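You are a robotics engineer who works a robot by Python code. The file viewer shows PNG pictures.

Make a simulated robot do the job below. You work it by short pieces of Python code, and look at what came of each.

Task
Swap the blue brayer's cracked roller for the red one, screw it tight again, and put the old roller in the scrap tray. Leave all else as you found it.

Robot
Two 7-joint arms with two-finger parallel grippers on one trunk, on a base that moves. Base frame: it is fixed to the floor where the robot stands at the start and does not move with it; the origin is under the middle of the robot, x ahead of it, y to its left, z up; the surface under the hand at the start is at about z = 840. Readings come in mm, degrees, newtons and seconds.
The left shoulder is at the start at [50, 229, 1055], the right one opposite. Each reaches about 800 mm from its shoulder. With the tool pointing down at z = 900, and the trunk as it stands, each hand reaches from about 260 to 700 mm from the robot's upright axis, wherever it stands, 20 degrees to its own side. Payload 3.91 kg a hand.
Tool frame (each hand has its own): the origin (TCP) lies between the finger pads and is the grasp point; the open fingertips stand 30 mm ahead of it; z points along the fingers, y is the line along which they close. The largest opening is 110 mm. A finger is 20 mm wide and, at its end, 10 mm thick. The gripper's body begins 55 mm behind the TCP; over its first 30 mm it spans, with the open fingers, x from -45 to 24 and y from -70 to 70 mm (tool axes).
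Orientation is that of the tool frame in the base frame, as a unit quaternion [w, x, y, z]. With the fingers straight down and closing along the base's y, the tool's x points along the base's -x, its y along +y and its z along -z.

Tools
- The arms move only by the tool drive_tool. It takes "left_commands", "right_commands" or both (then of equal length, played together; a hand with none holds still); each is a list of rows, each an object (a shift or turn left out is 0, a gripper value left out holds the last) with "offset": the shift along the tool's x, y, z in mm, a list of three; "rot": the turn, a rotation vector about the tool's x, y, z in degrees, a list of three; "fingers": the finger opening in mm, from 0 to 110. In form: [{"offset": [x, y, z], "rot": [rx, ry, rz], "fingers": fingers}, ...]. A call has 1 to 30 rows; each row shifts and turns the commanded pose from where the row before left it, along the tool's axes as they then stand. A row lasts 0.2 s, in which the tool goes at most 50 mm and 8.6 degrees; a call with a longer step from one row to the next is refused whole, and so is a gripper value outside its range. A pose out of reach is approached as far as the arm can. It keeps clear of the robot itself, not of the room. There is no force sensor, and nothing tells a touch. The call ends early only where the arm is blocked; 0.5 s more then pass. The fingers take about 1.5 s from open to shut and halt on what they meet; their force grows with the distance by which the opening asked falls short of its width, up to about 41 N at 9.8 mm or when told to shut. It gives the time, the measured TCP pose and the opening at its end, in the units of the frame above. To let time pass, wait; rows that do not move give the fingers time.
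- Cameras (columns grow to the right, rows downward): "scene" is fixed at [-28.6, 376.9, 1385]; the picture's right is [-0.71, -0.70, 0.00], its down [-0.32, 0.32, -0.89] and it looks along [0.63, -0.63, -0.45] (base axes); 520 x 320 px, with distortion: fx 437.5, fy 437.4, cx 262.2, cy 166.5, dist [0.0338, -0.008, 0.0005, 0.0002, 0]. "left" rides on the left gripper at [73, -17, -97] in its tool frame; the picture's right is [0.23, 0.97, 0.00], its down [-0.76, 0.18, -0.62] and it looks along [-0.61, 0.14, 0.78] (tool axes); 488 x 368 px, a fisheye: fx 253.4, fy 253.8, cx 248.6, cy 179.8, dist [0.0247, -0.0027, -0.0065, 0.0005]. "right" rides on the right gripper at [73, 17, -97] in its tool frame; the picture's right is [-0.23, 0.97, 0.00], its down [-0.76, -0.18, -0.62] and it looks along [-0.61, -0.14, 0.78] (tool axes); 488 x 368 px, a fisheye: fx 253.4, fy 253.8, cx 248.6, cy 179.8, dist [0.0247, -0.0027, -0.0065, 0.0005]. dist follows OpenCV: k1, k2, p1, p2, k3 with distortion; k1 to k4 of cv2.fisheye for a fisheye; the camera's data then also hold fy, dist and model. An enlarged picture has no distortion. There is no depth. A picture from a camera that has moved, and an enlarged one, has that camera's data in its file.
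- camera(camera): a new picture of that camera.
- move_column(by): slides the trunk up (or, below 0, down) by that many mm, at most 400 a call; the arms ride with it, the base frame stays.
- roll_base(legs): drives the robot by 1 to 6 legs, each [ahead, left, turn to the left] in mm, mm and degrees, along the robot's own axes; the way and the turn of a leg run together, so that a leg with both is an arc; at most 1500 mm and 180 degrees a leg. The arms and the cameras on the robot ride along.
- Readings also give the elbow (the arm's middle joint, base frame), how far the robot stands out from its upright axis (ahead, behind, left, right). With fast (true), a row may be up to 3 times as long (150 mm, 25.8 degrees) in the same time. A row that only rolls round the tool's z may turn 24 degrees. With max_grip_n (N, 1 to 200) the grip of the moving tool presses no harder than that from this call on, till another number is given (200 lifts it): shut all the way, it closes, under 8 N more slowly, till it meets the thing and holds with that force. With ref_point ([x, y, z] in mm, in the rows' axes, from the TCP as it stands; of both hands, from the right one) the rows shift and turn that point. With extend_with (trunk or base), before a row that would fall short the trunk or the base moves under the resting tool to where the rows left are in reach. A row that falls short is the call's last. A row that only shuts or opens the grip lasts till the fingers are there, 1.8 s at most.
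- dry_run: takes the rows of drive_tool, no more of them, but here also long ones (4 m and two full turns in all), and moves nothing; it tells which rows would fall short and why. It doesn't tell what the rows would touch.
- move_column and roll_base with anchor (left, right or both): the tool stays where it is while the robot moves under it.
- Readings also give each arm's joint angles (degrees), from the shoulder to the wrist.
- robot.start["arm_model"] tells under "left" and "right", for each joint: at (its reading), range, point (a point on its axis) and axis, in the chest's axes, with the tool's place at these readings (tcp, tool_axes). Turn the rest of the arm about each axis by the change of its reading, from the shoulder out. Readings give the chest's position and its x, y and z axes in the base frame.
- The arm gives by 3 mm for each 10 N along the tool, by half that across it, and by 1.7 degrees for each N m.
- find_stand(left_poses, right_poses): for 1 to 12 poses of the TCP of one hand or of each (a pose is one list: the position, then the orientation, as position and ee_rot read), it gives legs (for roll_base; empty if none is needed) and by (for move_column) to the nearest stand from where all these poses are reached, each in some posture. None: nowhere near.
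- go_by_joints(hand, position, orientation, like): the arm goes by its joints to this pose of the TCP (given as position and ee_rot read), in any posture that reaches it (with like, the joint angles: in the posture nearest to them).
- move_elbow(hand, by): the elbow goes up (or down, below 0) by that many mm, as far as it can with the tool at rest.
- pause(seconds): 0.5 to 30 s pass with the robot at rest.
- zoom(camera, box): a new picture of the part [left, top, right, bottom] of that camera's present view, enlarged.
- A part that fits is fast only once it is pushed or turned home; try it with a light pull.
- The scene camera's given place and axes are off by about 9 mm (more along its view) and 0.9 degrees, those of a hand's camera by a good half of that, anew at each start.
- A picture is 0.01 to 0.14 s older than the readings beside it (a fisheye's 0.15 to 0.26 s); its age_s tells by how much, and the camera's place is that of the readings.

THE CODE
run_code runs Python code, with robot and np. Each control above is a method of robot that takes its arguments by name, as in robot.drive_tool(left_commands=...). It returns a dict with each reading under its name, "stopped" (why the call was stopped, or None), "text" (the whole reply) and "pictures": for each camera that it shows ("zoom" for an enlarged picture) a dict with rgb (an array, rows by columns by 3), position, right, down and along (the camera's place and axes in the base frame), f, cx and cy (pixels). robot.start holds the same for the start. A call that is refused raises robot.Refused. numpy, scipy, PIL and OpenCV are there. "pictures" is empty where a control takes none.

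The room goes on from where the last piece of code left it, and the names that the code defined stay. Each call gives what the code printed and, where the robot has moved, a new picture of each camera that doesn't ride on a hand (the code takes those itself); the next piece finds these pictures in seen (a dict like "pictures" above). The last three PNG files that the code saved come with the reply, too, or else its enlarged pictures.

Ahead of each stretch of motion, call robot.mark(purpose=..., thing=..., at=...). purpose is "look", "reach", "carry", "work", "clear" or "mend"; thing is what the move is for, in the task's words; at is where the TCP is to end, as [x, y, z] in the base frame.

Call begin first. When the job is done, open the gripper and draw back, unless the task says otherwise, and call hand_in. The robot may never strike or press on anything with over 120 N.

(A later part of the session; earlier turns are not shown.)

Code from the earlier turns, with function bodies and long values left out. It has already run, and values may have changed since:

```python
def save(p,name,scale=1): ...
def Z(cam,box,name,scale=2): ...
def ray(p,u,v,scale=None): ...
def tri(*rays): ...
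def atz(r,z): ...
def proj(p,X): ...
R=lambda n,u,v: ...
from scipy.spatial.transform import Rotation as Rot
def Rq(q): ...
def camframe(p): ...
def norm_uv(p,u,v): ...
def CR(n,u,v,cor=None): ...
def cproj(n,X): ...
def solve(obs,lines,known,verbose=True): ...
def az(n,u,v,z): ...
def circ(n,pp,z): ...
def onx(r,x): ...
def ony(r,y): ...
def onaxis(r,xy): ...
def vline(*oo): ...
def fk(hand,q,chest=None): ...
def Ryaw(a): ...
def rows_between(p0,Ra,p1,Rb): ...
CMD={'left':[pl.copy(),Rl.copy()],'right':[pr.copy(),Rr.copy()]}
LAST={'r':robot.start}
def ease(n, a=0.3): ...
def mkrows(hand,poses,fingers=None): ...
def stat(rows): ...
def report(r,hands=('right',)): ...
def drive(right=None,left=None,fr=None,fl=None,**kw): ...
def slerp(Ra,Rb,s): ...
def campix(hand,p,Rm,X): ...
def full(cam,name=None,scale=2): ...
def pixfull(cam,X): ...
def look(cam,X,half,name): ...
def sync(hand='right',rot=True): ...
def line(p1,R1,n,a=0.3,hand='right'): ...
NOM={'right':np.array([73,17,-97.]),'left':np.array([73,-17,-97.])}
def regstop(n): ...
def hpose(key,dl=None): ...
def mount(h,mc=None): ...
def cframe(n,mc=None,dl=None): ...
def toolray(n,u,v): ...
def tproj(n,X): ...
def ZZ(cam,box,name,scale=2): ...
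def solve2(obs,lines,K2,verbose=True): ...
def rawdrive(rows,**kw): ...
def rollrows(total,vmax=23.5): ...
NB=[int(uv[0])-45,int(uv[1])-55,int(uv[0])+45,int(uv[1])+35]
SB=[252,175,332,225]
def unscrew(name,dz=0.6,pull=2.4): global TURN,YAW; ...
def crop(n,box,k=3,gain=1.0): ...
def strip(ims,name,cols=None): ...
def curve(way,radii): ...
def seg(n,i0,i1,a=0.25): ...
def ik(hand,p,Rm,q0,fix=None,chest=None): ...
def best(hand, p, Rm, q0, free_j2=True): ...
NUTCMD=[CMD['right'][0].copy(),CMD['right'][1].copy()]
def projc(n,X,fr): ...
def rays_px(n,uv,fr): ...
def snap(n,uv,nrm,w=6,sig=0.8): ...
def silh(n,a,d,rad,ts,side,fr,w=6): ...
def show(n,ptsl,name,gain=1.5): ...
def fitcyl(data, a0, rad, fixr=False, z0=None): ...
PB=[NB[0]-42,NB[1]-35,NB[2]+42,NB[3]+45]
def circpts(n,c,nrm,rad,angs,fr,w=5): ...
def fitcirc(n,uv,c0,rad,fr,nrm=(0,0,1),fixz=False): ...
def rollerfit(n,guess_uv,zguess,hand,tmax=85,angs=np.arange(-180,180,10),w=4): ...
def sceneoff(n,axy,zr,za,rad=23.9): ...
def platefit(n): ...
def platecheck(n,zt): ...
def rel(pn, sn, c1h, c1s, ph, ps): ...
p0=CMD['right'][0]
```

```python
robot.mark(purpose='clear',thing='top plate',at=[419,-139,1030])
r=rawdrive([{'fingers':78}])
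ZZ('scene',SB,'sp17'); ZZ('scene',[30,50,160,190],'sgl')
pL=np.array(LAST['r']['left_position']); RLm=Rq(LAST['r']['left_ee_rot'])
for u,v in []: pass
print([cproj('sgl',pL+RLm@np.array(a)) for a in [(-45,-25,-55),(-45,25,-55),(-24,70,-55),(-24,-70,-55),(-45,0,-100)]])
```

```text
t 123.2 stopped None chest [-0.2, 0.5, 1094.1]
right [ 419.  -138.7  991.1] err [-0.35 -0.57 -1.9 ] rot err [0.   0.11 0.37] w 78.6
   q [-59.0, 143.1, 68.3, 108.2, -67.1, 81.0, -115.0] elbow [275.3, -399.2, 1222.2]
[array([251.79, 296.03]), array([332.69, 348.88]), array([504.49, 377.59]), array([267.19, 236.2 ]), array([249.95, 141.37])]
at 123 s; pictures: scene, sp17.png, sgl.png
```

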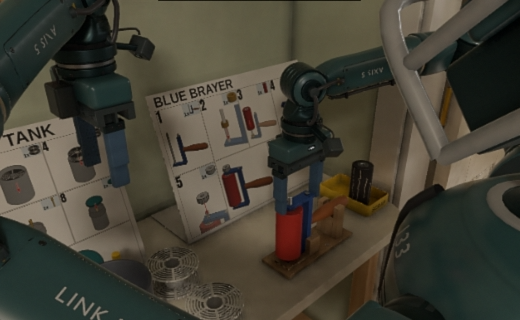

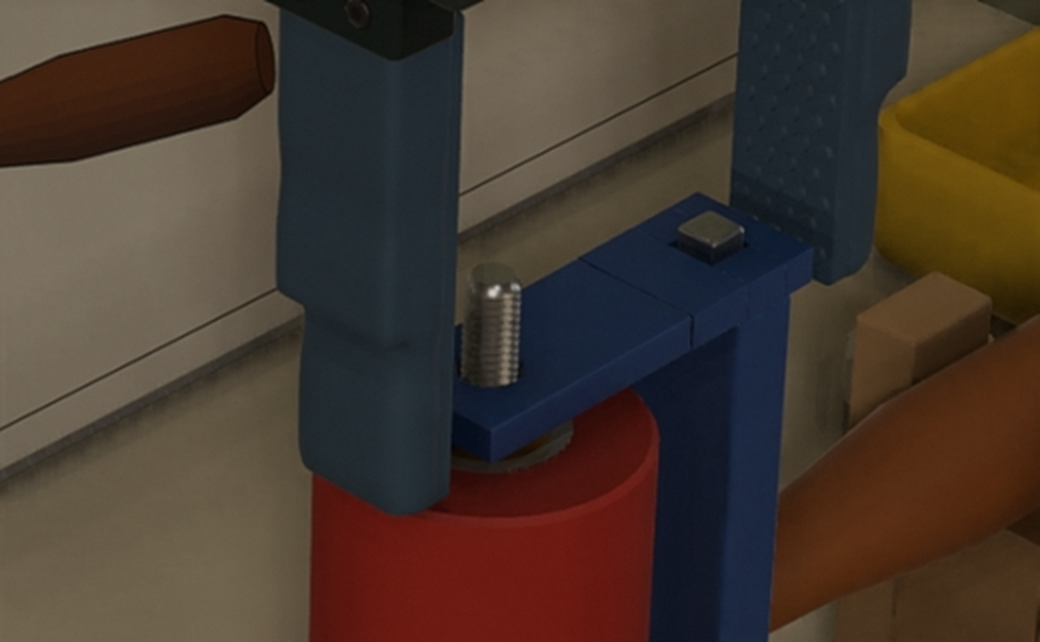

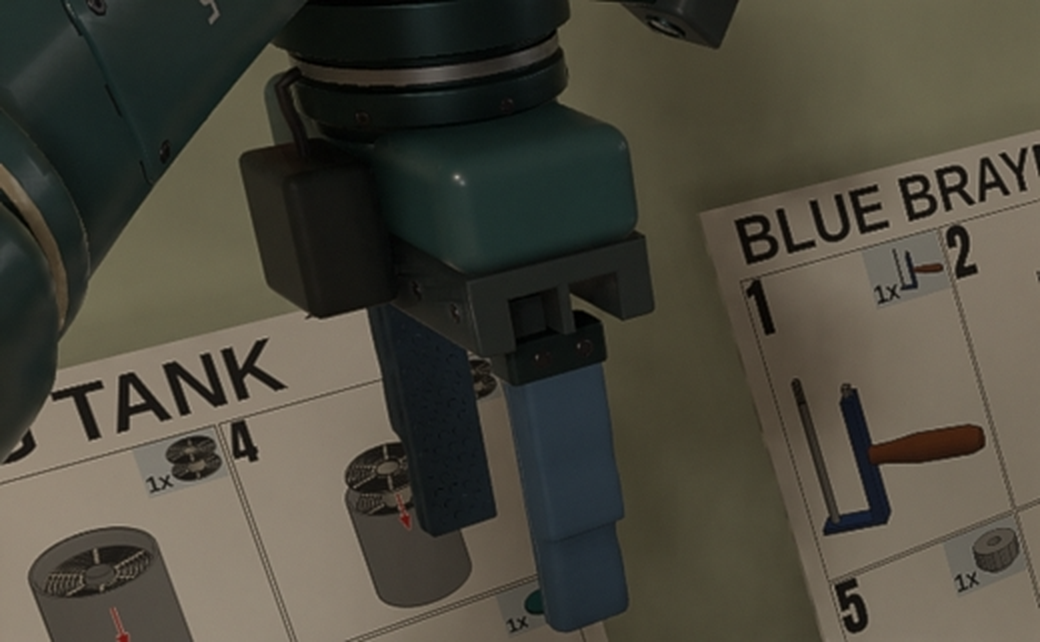

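```python
p0=CMD['right'][0]; tgt=NUTCMD[0]+[0,-0.4,0]
f,L=curve([p0,[p0[0],p0[1],1046],[495,-318.4,1035],tgt],[(22,45),(70,85)])
n=20; s=ease(n,0.3); sy=seg(n,2,17,0.22)
path=[(f(a),Ryaw(-0.6-89.4*b)) for a,b in zip(s,sy)]
for p,_ in path[:8]: print(p.round(),end=' ')
rows=mkrows('right',path); print(stat(rows),robot.dry_run(right_commands=rows)['text'])
```

```text
[ 419. -138.  995.] [ 419. -138. 1002.] [ 419. -138. 1013.] [ 420. -139. 1028.] [ 425. -152. 1041.] [ 434. -174. 1044.] [ 445. -198. 1042.] [ 455. -223. 1041.] (20, np.float64(26.6), np.float64(7.6)) every row is in reach
at 123 s; pictures: scene
```

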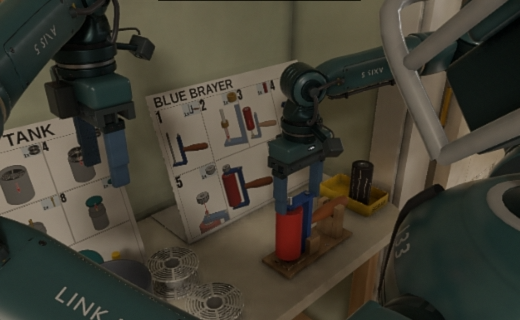

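```python
robot.mark(purpose='reach',thing='thumb nut',at=list(map(float,tgt)))
r=drive(right=path,fr=[None]*5+[70,62,54,46,40]+[None]*(n-10)); YAW=-90
ZZ('right',NB,'m1'); ZZ('scene',[310,150,410,230],'sm1')
def nutfit(n,z,guess=None,w=8):
    fr=mount('right'); c0=np.array([0,0,z],float) if guess is None else atz(toolray(n,*guess),z)
    for ww in (w,3):
        uv=circpts(n,c0,[0,0,1],4.25,np.arange(-180,180,15),fr,w=ww); c,q=fitcirc(n,uv,c0,4.25,fr,fixz=True); c0[:2]=c[:2]
    return c,q
print(nutfit('n13',18.4,(501,666)),nutfit('m1',18.4,w=14))
```

```text
t 127.5 stopped None chest [0.4, -0.7, 1095.3]
right [ 495.9 -317.9  870.3] err [ 0.9  0.5 -2.1] rot err [0.16 0.32 0.32] w 40.2
   q [-62.4, 133.4, 41.8, 90.7, -69.4, 64.1, -59.1] elbow [254.3, -443.1, 1186.8]
(array([-0.7 , -0.17,  4.35]), 0.006) (array([ 0.69, -0.58,  4.35]), 0.011)
at 127 s; pictures: scene, m1.png, sm1.png
```

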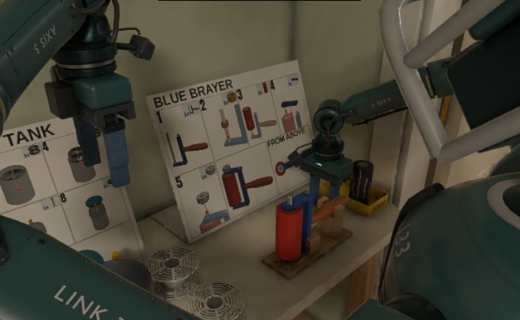

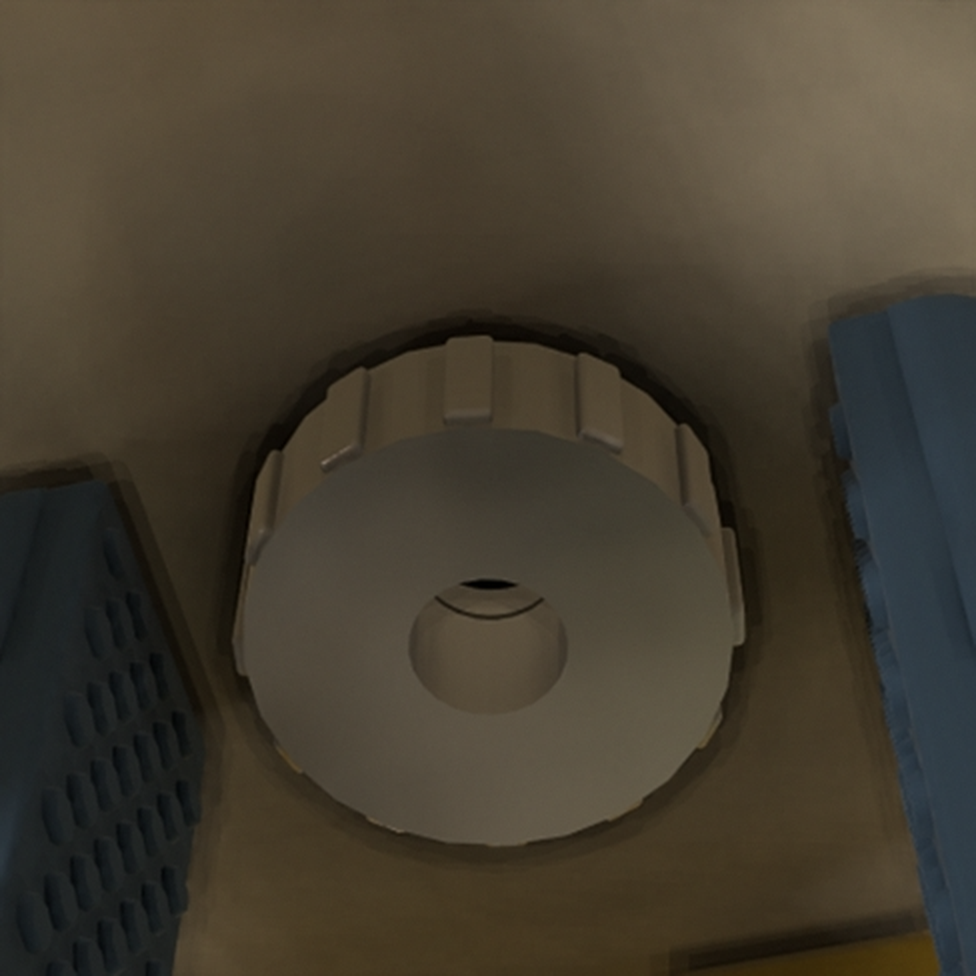

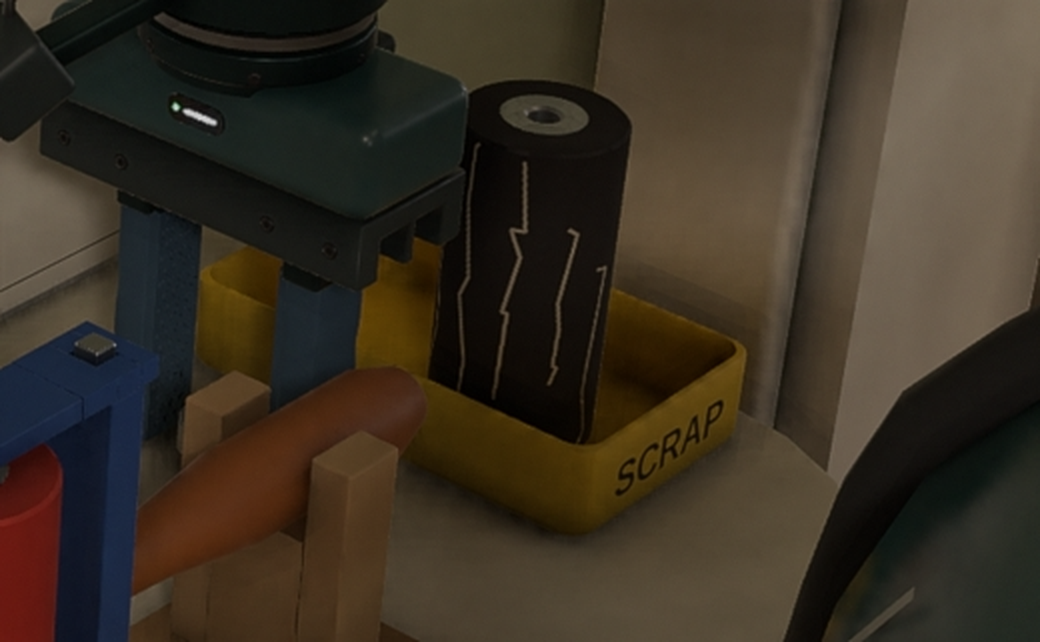

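```python
r=rawdrive([{'offset':[0.6,-0.5,0]},{'fingers':0}],max_grip_n=25)
ZZ('right',NB,'m2'); print(nutfit('m2',18.4,w=10))
p0=CMD['right'][0]; tgt=np.array([419.4,-116.4,1026])
f,L=curve([p0,[p0[0],p0[1],1036],[425,-131,1036],tgt],[(85,70),(15,15)])
n=25; s=ease(n,0.3); sy=seg(n,4,25,0.17)
path=[(f(a),Ryaw(-90+140*b)) for a,b in zip(s,sy)]
rows=mkrows('right',path); txt=robot.dry_run(right_commands=rows+[{'offset':[0,0,18]}])['text']; print(stat(rows),txt)
for p,Rm in path[3:12]: print(p.round(),(p+Rm@NOM['right']).round())
if txt.startswith('every') and r['right_gripper_width']>20:
    robot.mark(purpose='carry',thing='thumb nut (onto the axle)',at=[419.2,-116.8,1009])
    r=drive(right=path); YAW=50
    ZZ('right',NB,'m3'); ZZ('scene',SB,'sm3'); print(nutfit('m3',18.4))
```

```text
t 128.9 stopped None chest [0.5, -0.7, 1095.3]
right [ 495.4 -317.6  870.6] err [ 0.9  0.2 -1.8] rot err [-0.    0.16  0.32] w 24.4
   q [-62.3, 133.4, 41.7, 91.0, -69.5, 64.0, -59.0] elbow [254.3, -443.1, 1186.8]
(array([-1.03, -0.42,  4.43]), 0.01)
(25, np.float64(20.1), np.float64(8.0)) every row is in reach
[ 494. -318.  894.] [ 512. -245.  991.]
[ 494. -318.  906.] [ 510. -244. 1003.]
[ 494. -318.  921.] [ 506. -244. 1018.]
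[ 494. -318.  938.] [ 498. -243. 1035.]
[ 494. -318.  958.] [ 488. -243. 1055.]
[ 494. -316.  978.] [ 477. -243. 1075.]
[ 492. -311.  997.] [ 465. -241. 1094.]
[ 488. -302. 1015.] [ 452. -236. 1112.]
[ 483. -287. 1027.] [ 438. -227. 1124.]
t 134.2 stopped None chest [0.5, -1.2, 1095.6]
right [ 418.8 -117.9 1024.3] err [-0.6 -1.5 -1.7] rot err [ 0.26 -0.01  0.16] w 24.4
   q [-57.2, 146.6, 71.6, 104.9, -63.6, 84.1, -164.5] elbow [280.3, -385.0, 1235.9]
(array([-1.08, -0.44,  4.41]), 0.027)
at 134 s; pictures: scene, m2.png, m3.png, sm3.png
```

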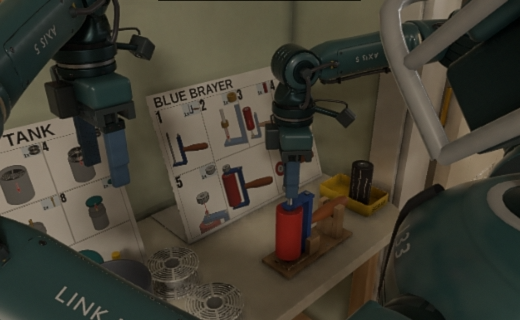

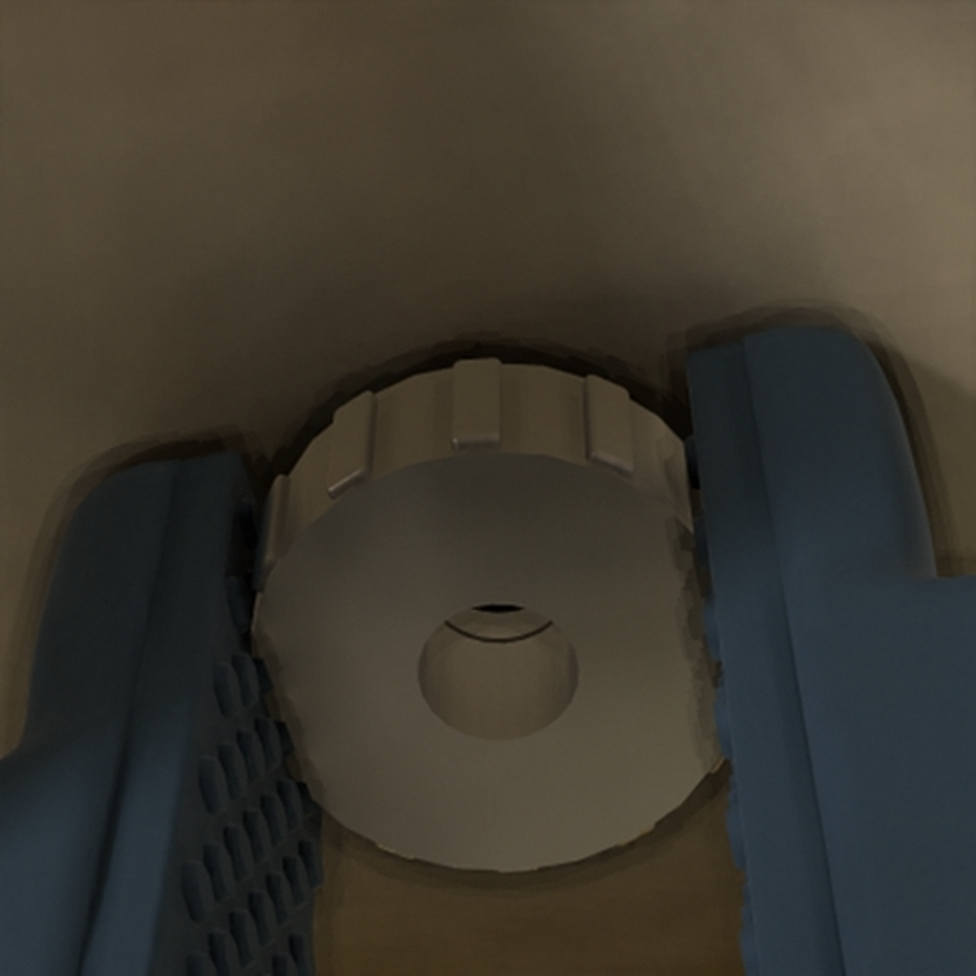

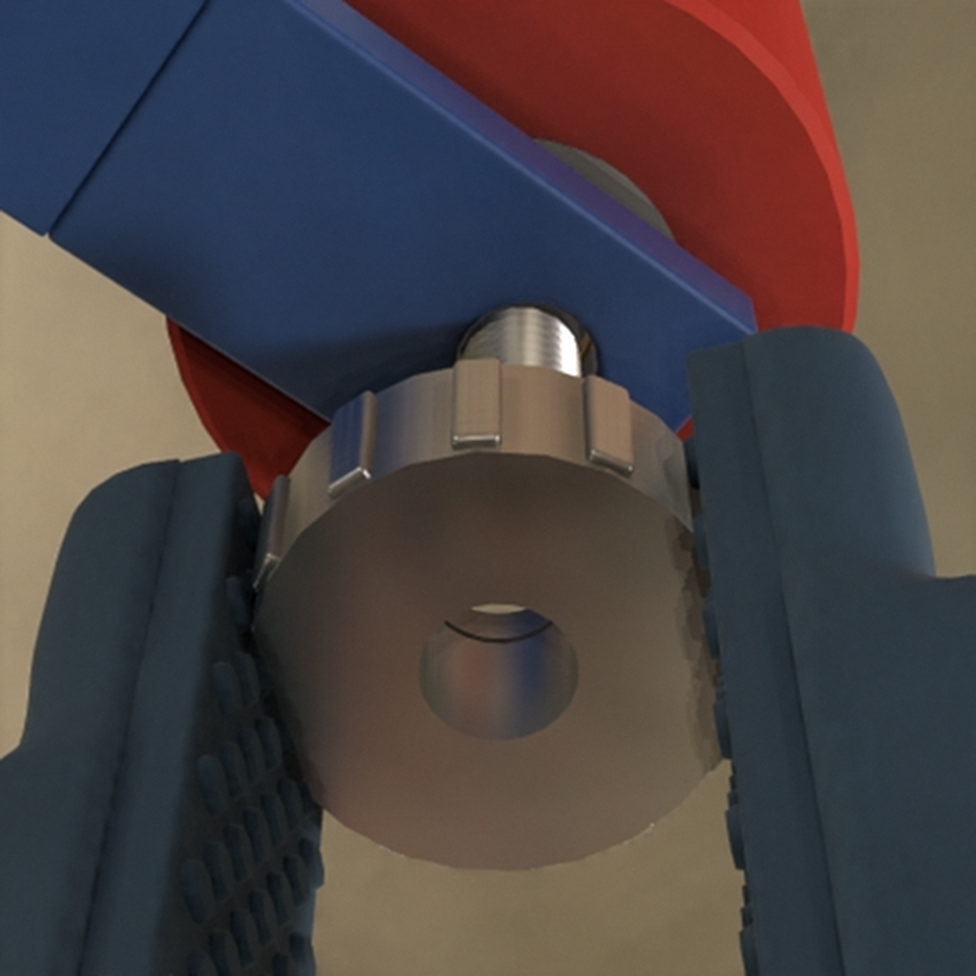

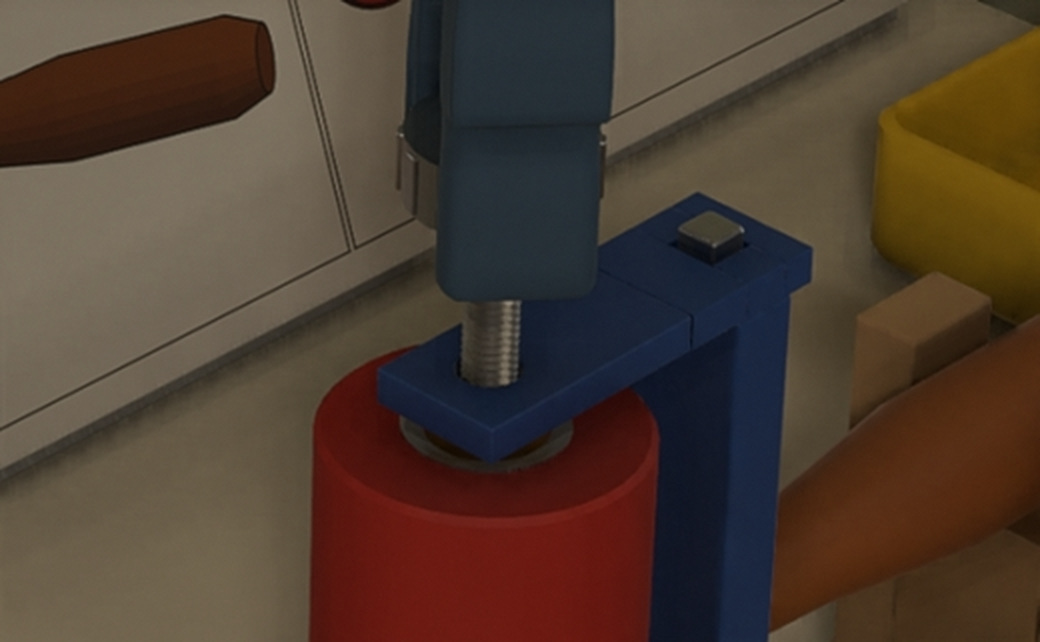

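```python
fr=mount('right')
nut=nutfit('m3',17.6)[0]; print('nut',nut)
for z in (52.5,53.5,54.5):
    c0=atz(toolray('m3',528,369),z); uv=circpts('m3',c0,[0,0,1],4.65,np.arange(-95,96,10),fr,w=3); print('plate hole',z,fitcirc('m3',uv,c0,4.65,fr,fixz=True))
t=fr[0]; perp=np.array([-t[1],t[0]]); perp/=np.linalg.norm(perp)
ax=[toolray('m3',u,v)[1] for u,v in [(466,352),(582,360)]]
pa=[(t[:2]+d[:2]*(-1-t[0])/d[0]) for d in ax]; print('axle edges at x=-1',pa,np.mean(pa,0))
print('seam/corner',atz(toolray('m3',48,235),52.8),atz(toolray('m3',756,334),53.5))
show('m3',[uv],'a.png')
```

```text
nut [-0.59 -0.32  4.37]
plate hole 52.5 (array([-0.57,  1.85,  4.72]), 0.118)
plate hole 53.5 (array([-1.09,  1.75,  4.76]), 0.124)
plate hole 54.5 (array([-1.59,  1.65,  4.79]), 0.136)
axle edges at x=-1 [array([-1. , -2.5]), array([-1.  ,  5.35])] [-1.    1.42]
seam/corner [ 15.58 -25.43  52.8 ] [-1.63 16.77 53.5 ]
at 134 s; pictures: a.png
```

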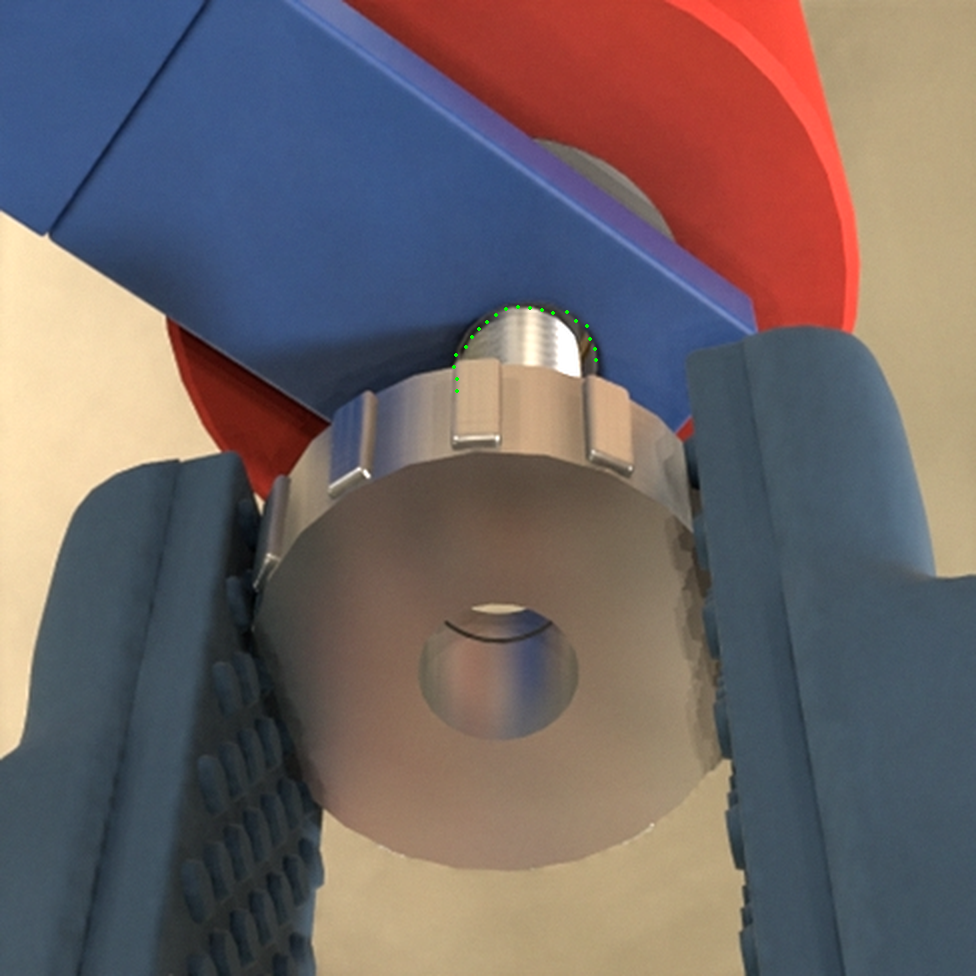

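```python
r=rawdrive([{'offset':[-0.7,1.7,1]},{'offset':[0,0,1.5]},{'offset':[0,0,1.5]}])
ZZ('right',NB,'m4'); ZZ('scene',SB,'sm4')
```

```text
t 135.2 stopped None chest [0.5, -1.2, 1095.6]
right [ 417.  -115.2 1020. ] err [-1.55 -0.43 -2.  ] rot err [0.1  0.05 0.05] w 24.4
   q [-57.5, 146.9, 71.3, 105.4, -63.9, 83.5, -163.7] elbow [280.4, -382.2, 1235.6]
at 135 s; pictures: scene, m4.png, sm4.png
```

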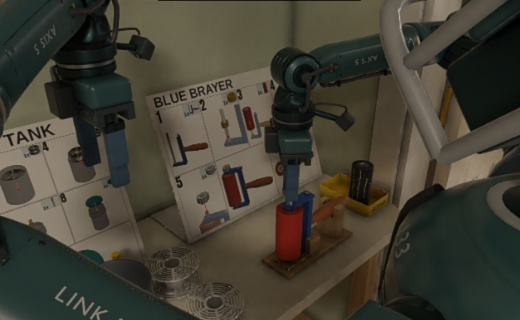

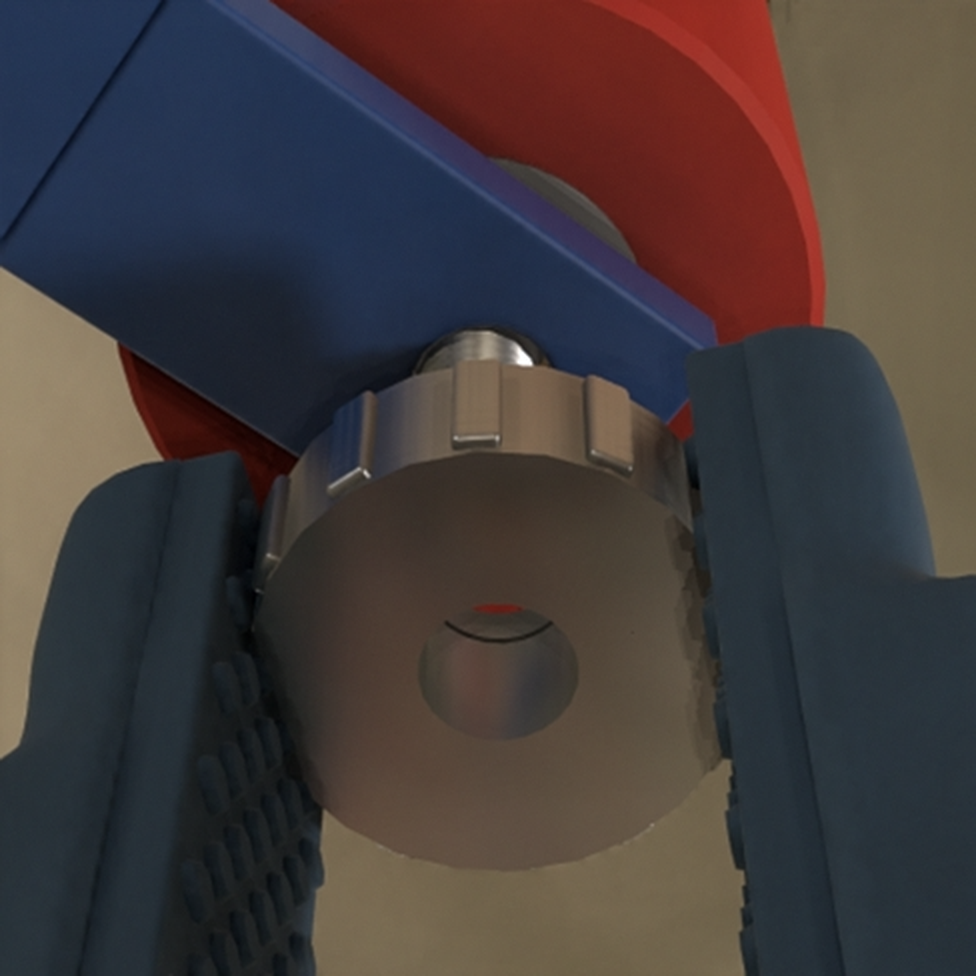

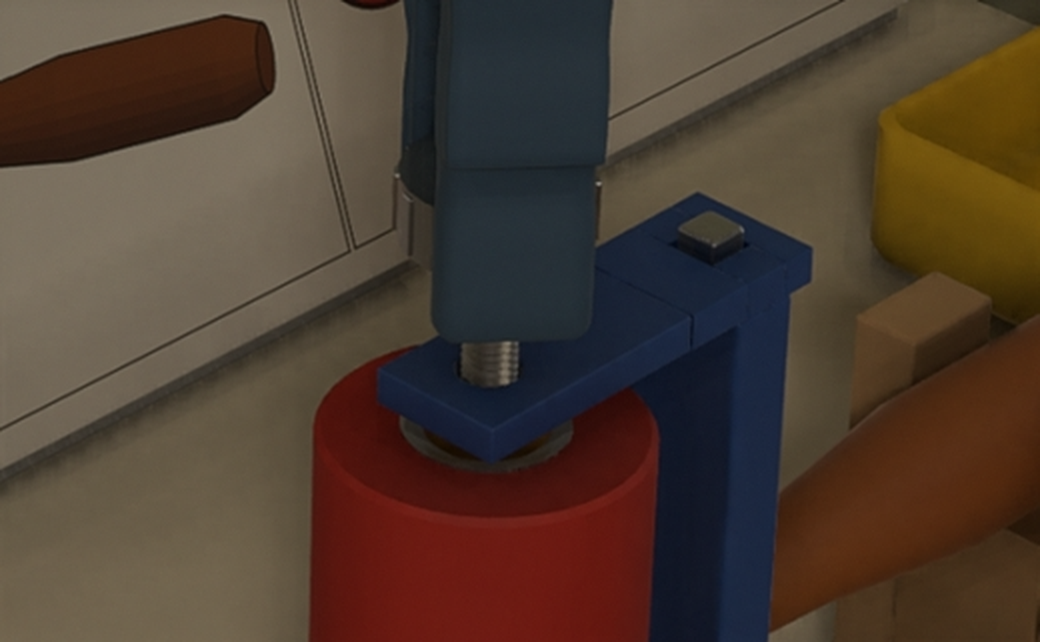

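```python
r=rawdrive([{'offset':[-0.1,-0.35,0.8]},{'offset':[0,0,1.2]},{'offset':[0,0,1.5]},{'offset':[0,0,1.5]},{'offset':[0,0,1.5]}])
ZZ('right',NB,'m5'); ZZ('scene',SB,'sm5'); print(nutfit('m5',17.6))
```

```text
t 136.6 stopped None chest [0.6, -1.3, 1095.6]
right [ 418.3 -117.6 1014.4] err [-0.58 -2.68 -1.1 ] rot err [ 0.05 -0.1   0.05] w 24.4
   q [-57.9, 146.8, 70.8, 105.7, -64.5, 82.8, -163.8] elbow [281.4, -384.2, 1234.6]
(array([-0.53, -0.3 ,  4.4 ]), 0.008)
at 137 s; pictures: scene, m5.png, sm5.png
```

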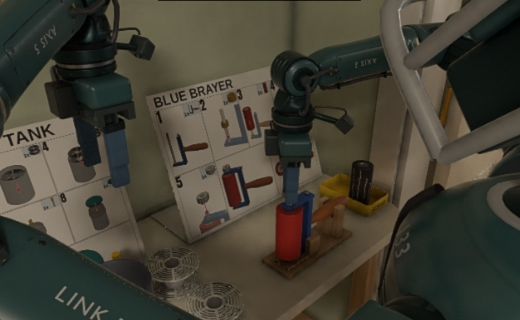

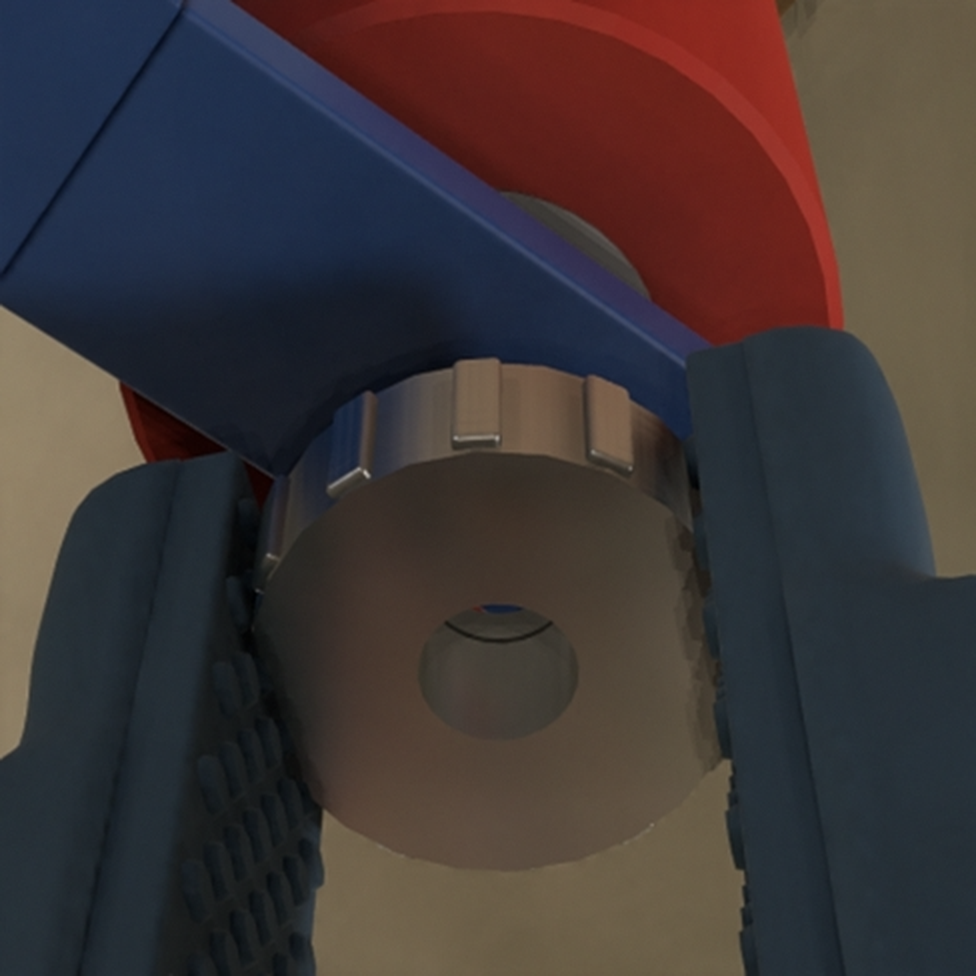

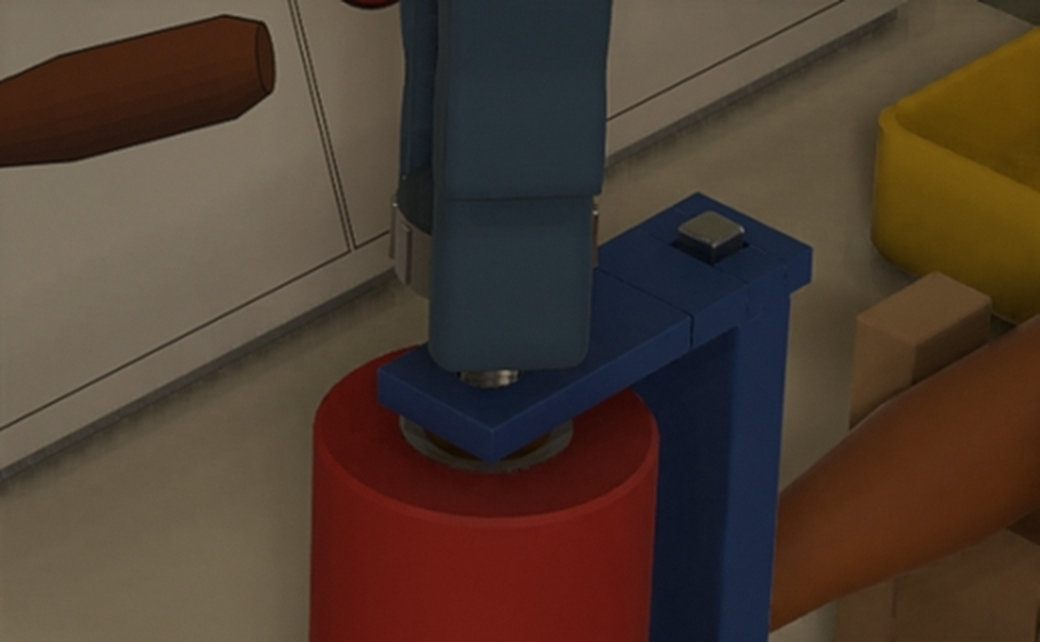

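```python
r=rawdrive([{'offset':[0,0,1.5]},{'offset':[0,0,1.8]},{'offset':[0,0,1.8]},{'offset':[0,0,1.2]}])
ZZ('right',NB,'m6'); ZZ('scene',SB,'sm6'); print(nutfit('m6',17.6))
strip([crop(n,(370,170,450,420),2.6,2.2) for n in ('s8','sm4','sm5','sm6')],'a.png')
```

```text
t 137.6 stopped None chest [-0.3, -0.2, 1095.3]
right [ 418.8 -116.9 1007.7] err [-0.08 -1.98 -1.5 ] rot err [-0.1  -0.05  0.05] w 24.4
   q [-59.4, 146.5, 71.5, 106.1, -65.9, 82.8, -163.1] elbow [284.9, -386.0, 1226.1]
(array([-0.54, -0.31,  4.39]), 0.006)
at 138 s; pictures: scene, m6.png, sm6.png, a.png
```

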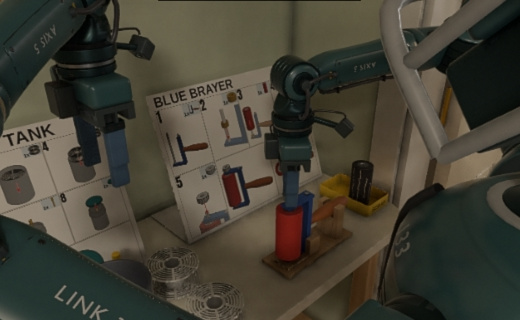

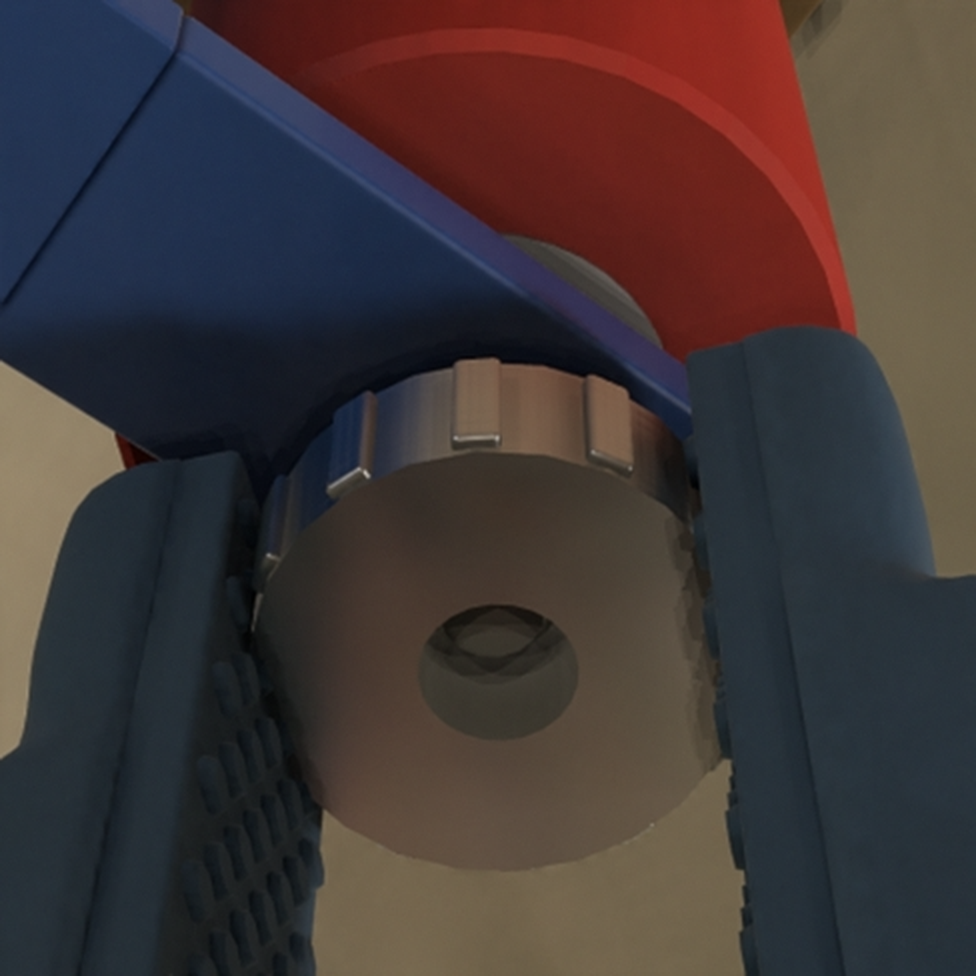

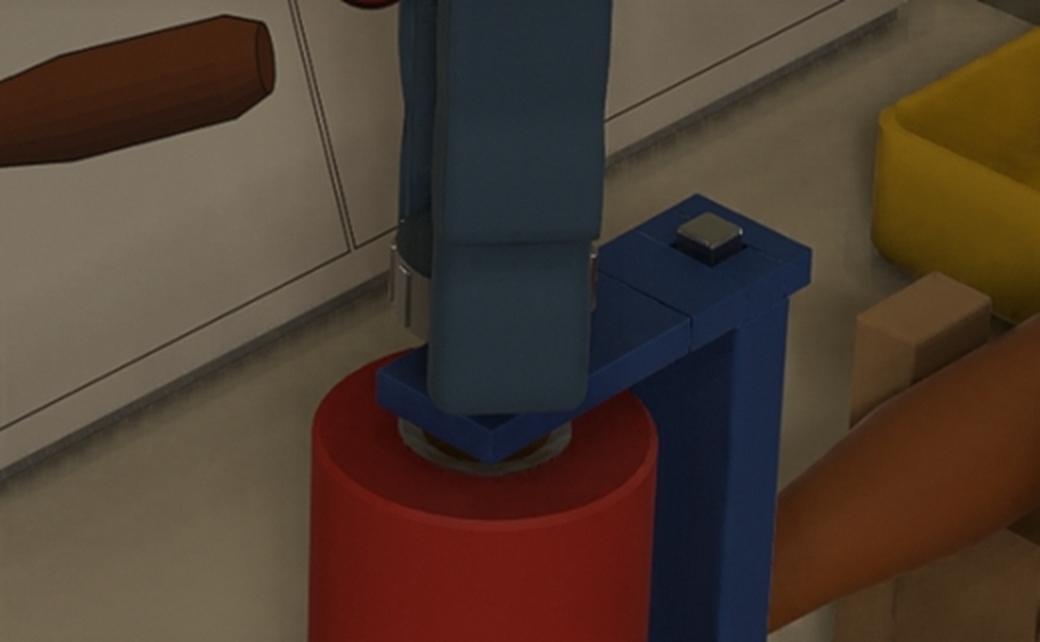

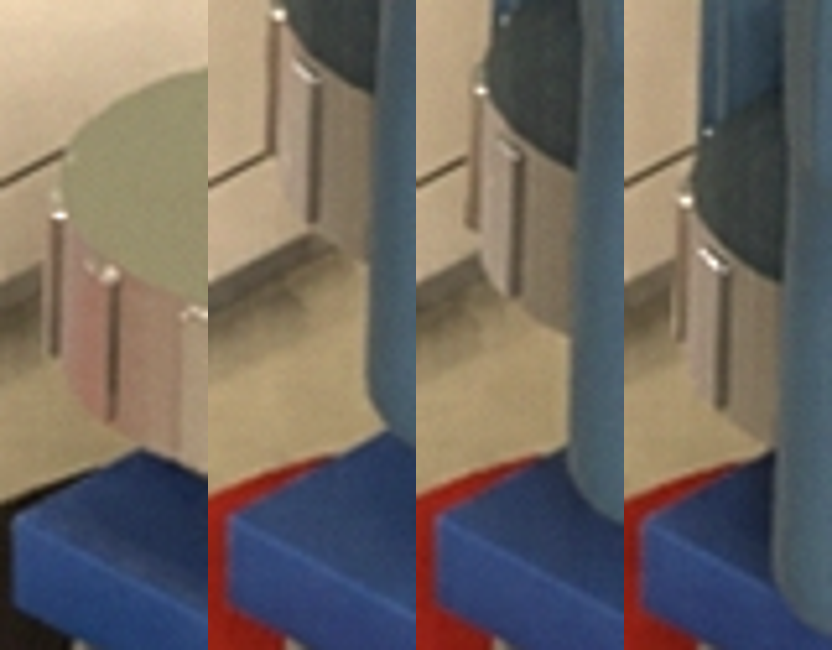

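```python
robot.mark(purpose='work',thing='thumb nut (screw on)',at=[419,-116.7,1005])
rows=[{'offset':[0,0,1.2]},{'offset':[0,0,1.1]}]+rollrows(326,20)
ref=np.array([-0.55,-0.3,0])
try:
    r=robot.drive_tool(right_commands=rows,ref_point=list(map(float,ref)))
    p,Rm=CMD['right']; c=p+Rm@ref+Rm@np.array([0,0,2.3]); Rn=Rm@Rot.from_euler('z',326,degrees=True).as_matrix(); CMD['right']=[c-Rn@ref,Rn]; report(r); used='ref'
except robot.Refused as e:
    print('refused',e); r=rawdrive(rows); used='plain'
YAW-=326; TIN=326
ZZ('right',NB,'m7'); ZZ('scene',SB,'sm7'); print(used,nutfit('m7',17.6))
```

```text
t 142.3 stopped None chest [-0.3, -0.0, 1095.1]
right [ 418.8 -116.6 1006.8] err [-0.31 -1.39 -0.1 ] rot err [-0.08  0.09 -0.  ] w 24.4
   q [-58.4, 147.0, 70.0, 105.8, -65.0, 82.0, 162.4] elbow [282.4, -380.9, 1231.2]
ref (array([-0.55, -0.3 ,  4.39]), 0.007)
at 142 s; pictures: scene, m7.png, sm7.png
```

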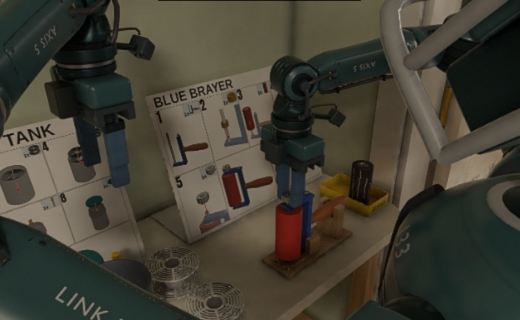

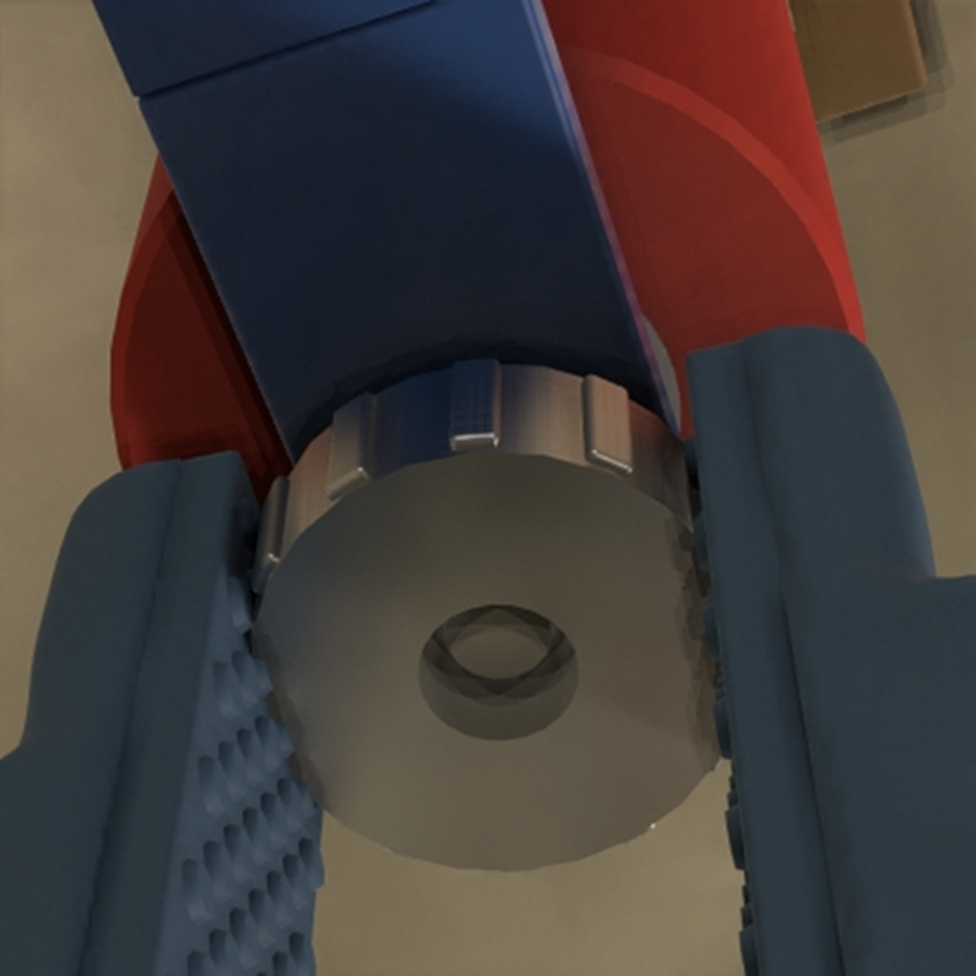

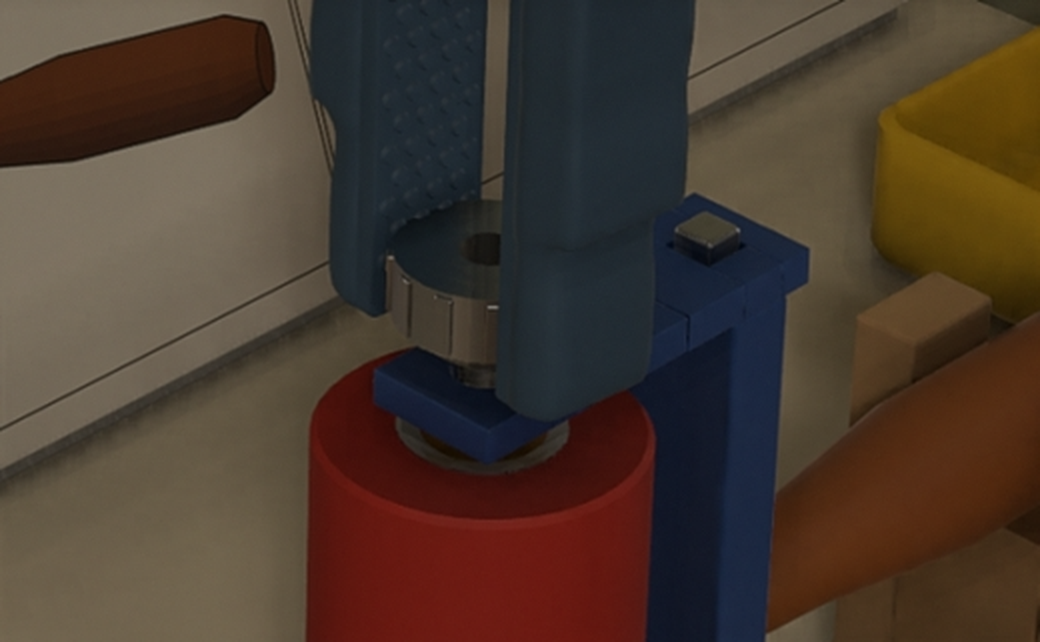

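```python
def screw(name,dz=0.0,press=1.15,ang=328):
    global YAW,TIN
    r=rawdrive([{'fingers':36}]+([{'offset':[0,0,dz]}] if dz else [])+rollrows(-328),max_grip_n=200); YAW+=328
    ZZ('right',NB,name+'o')
    r=rawdrive([{'fingers':0},{'offset':[0,0,press]}]+rollrows(ang)); YAW-=ang; TIN+=ang
    ZZ('right',NB,name); ZZ('scene',SB,'s'+name); print(TIN,nutfit(name,19,w=12))
screw('m8',dz=-0.8)
```

```text
t 146.5 stopped None chest [-0.6, -0.2, 1096.0]
right [ 418.8 -116.2 1006.6] err [-0.31 -0.99 -1.1 ] rot err [0.26 0.25 0.46] w 36.4
   q [-61.1, 146.2, 73.1, 105.9, -66.8, 83.8, -165.1] elbow [288.3, -386.3, 1217.5]
t 150.7 stopped None chest [-0.5, -0.2, 1096.1]
right [ 418.9 -116.7 1004.6] err [-0.21 -1.49 -1.95] rot err [ 0.  0. -0.] w 25.5
   q [-59.1, 146.7, 70.6, 106.2, -65.7, 82.0, 162.8] elbow [285.2, -382.4, 1227.0]
654 (array([-0.95, -0.54,  4.45]), 0.014)
at 151 s; pictures: scene, m8o.png, m8.png, sm8.png
```

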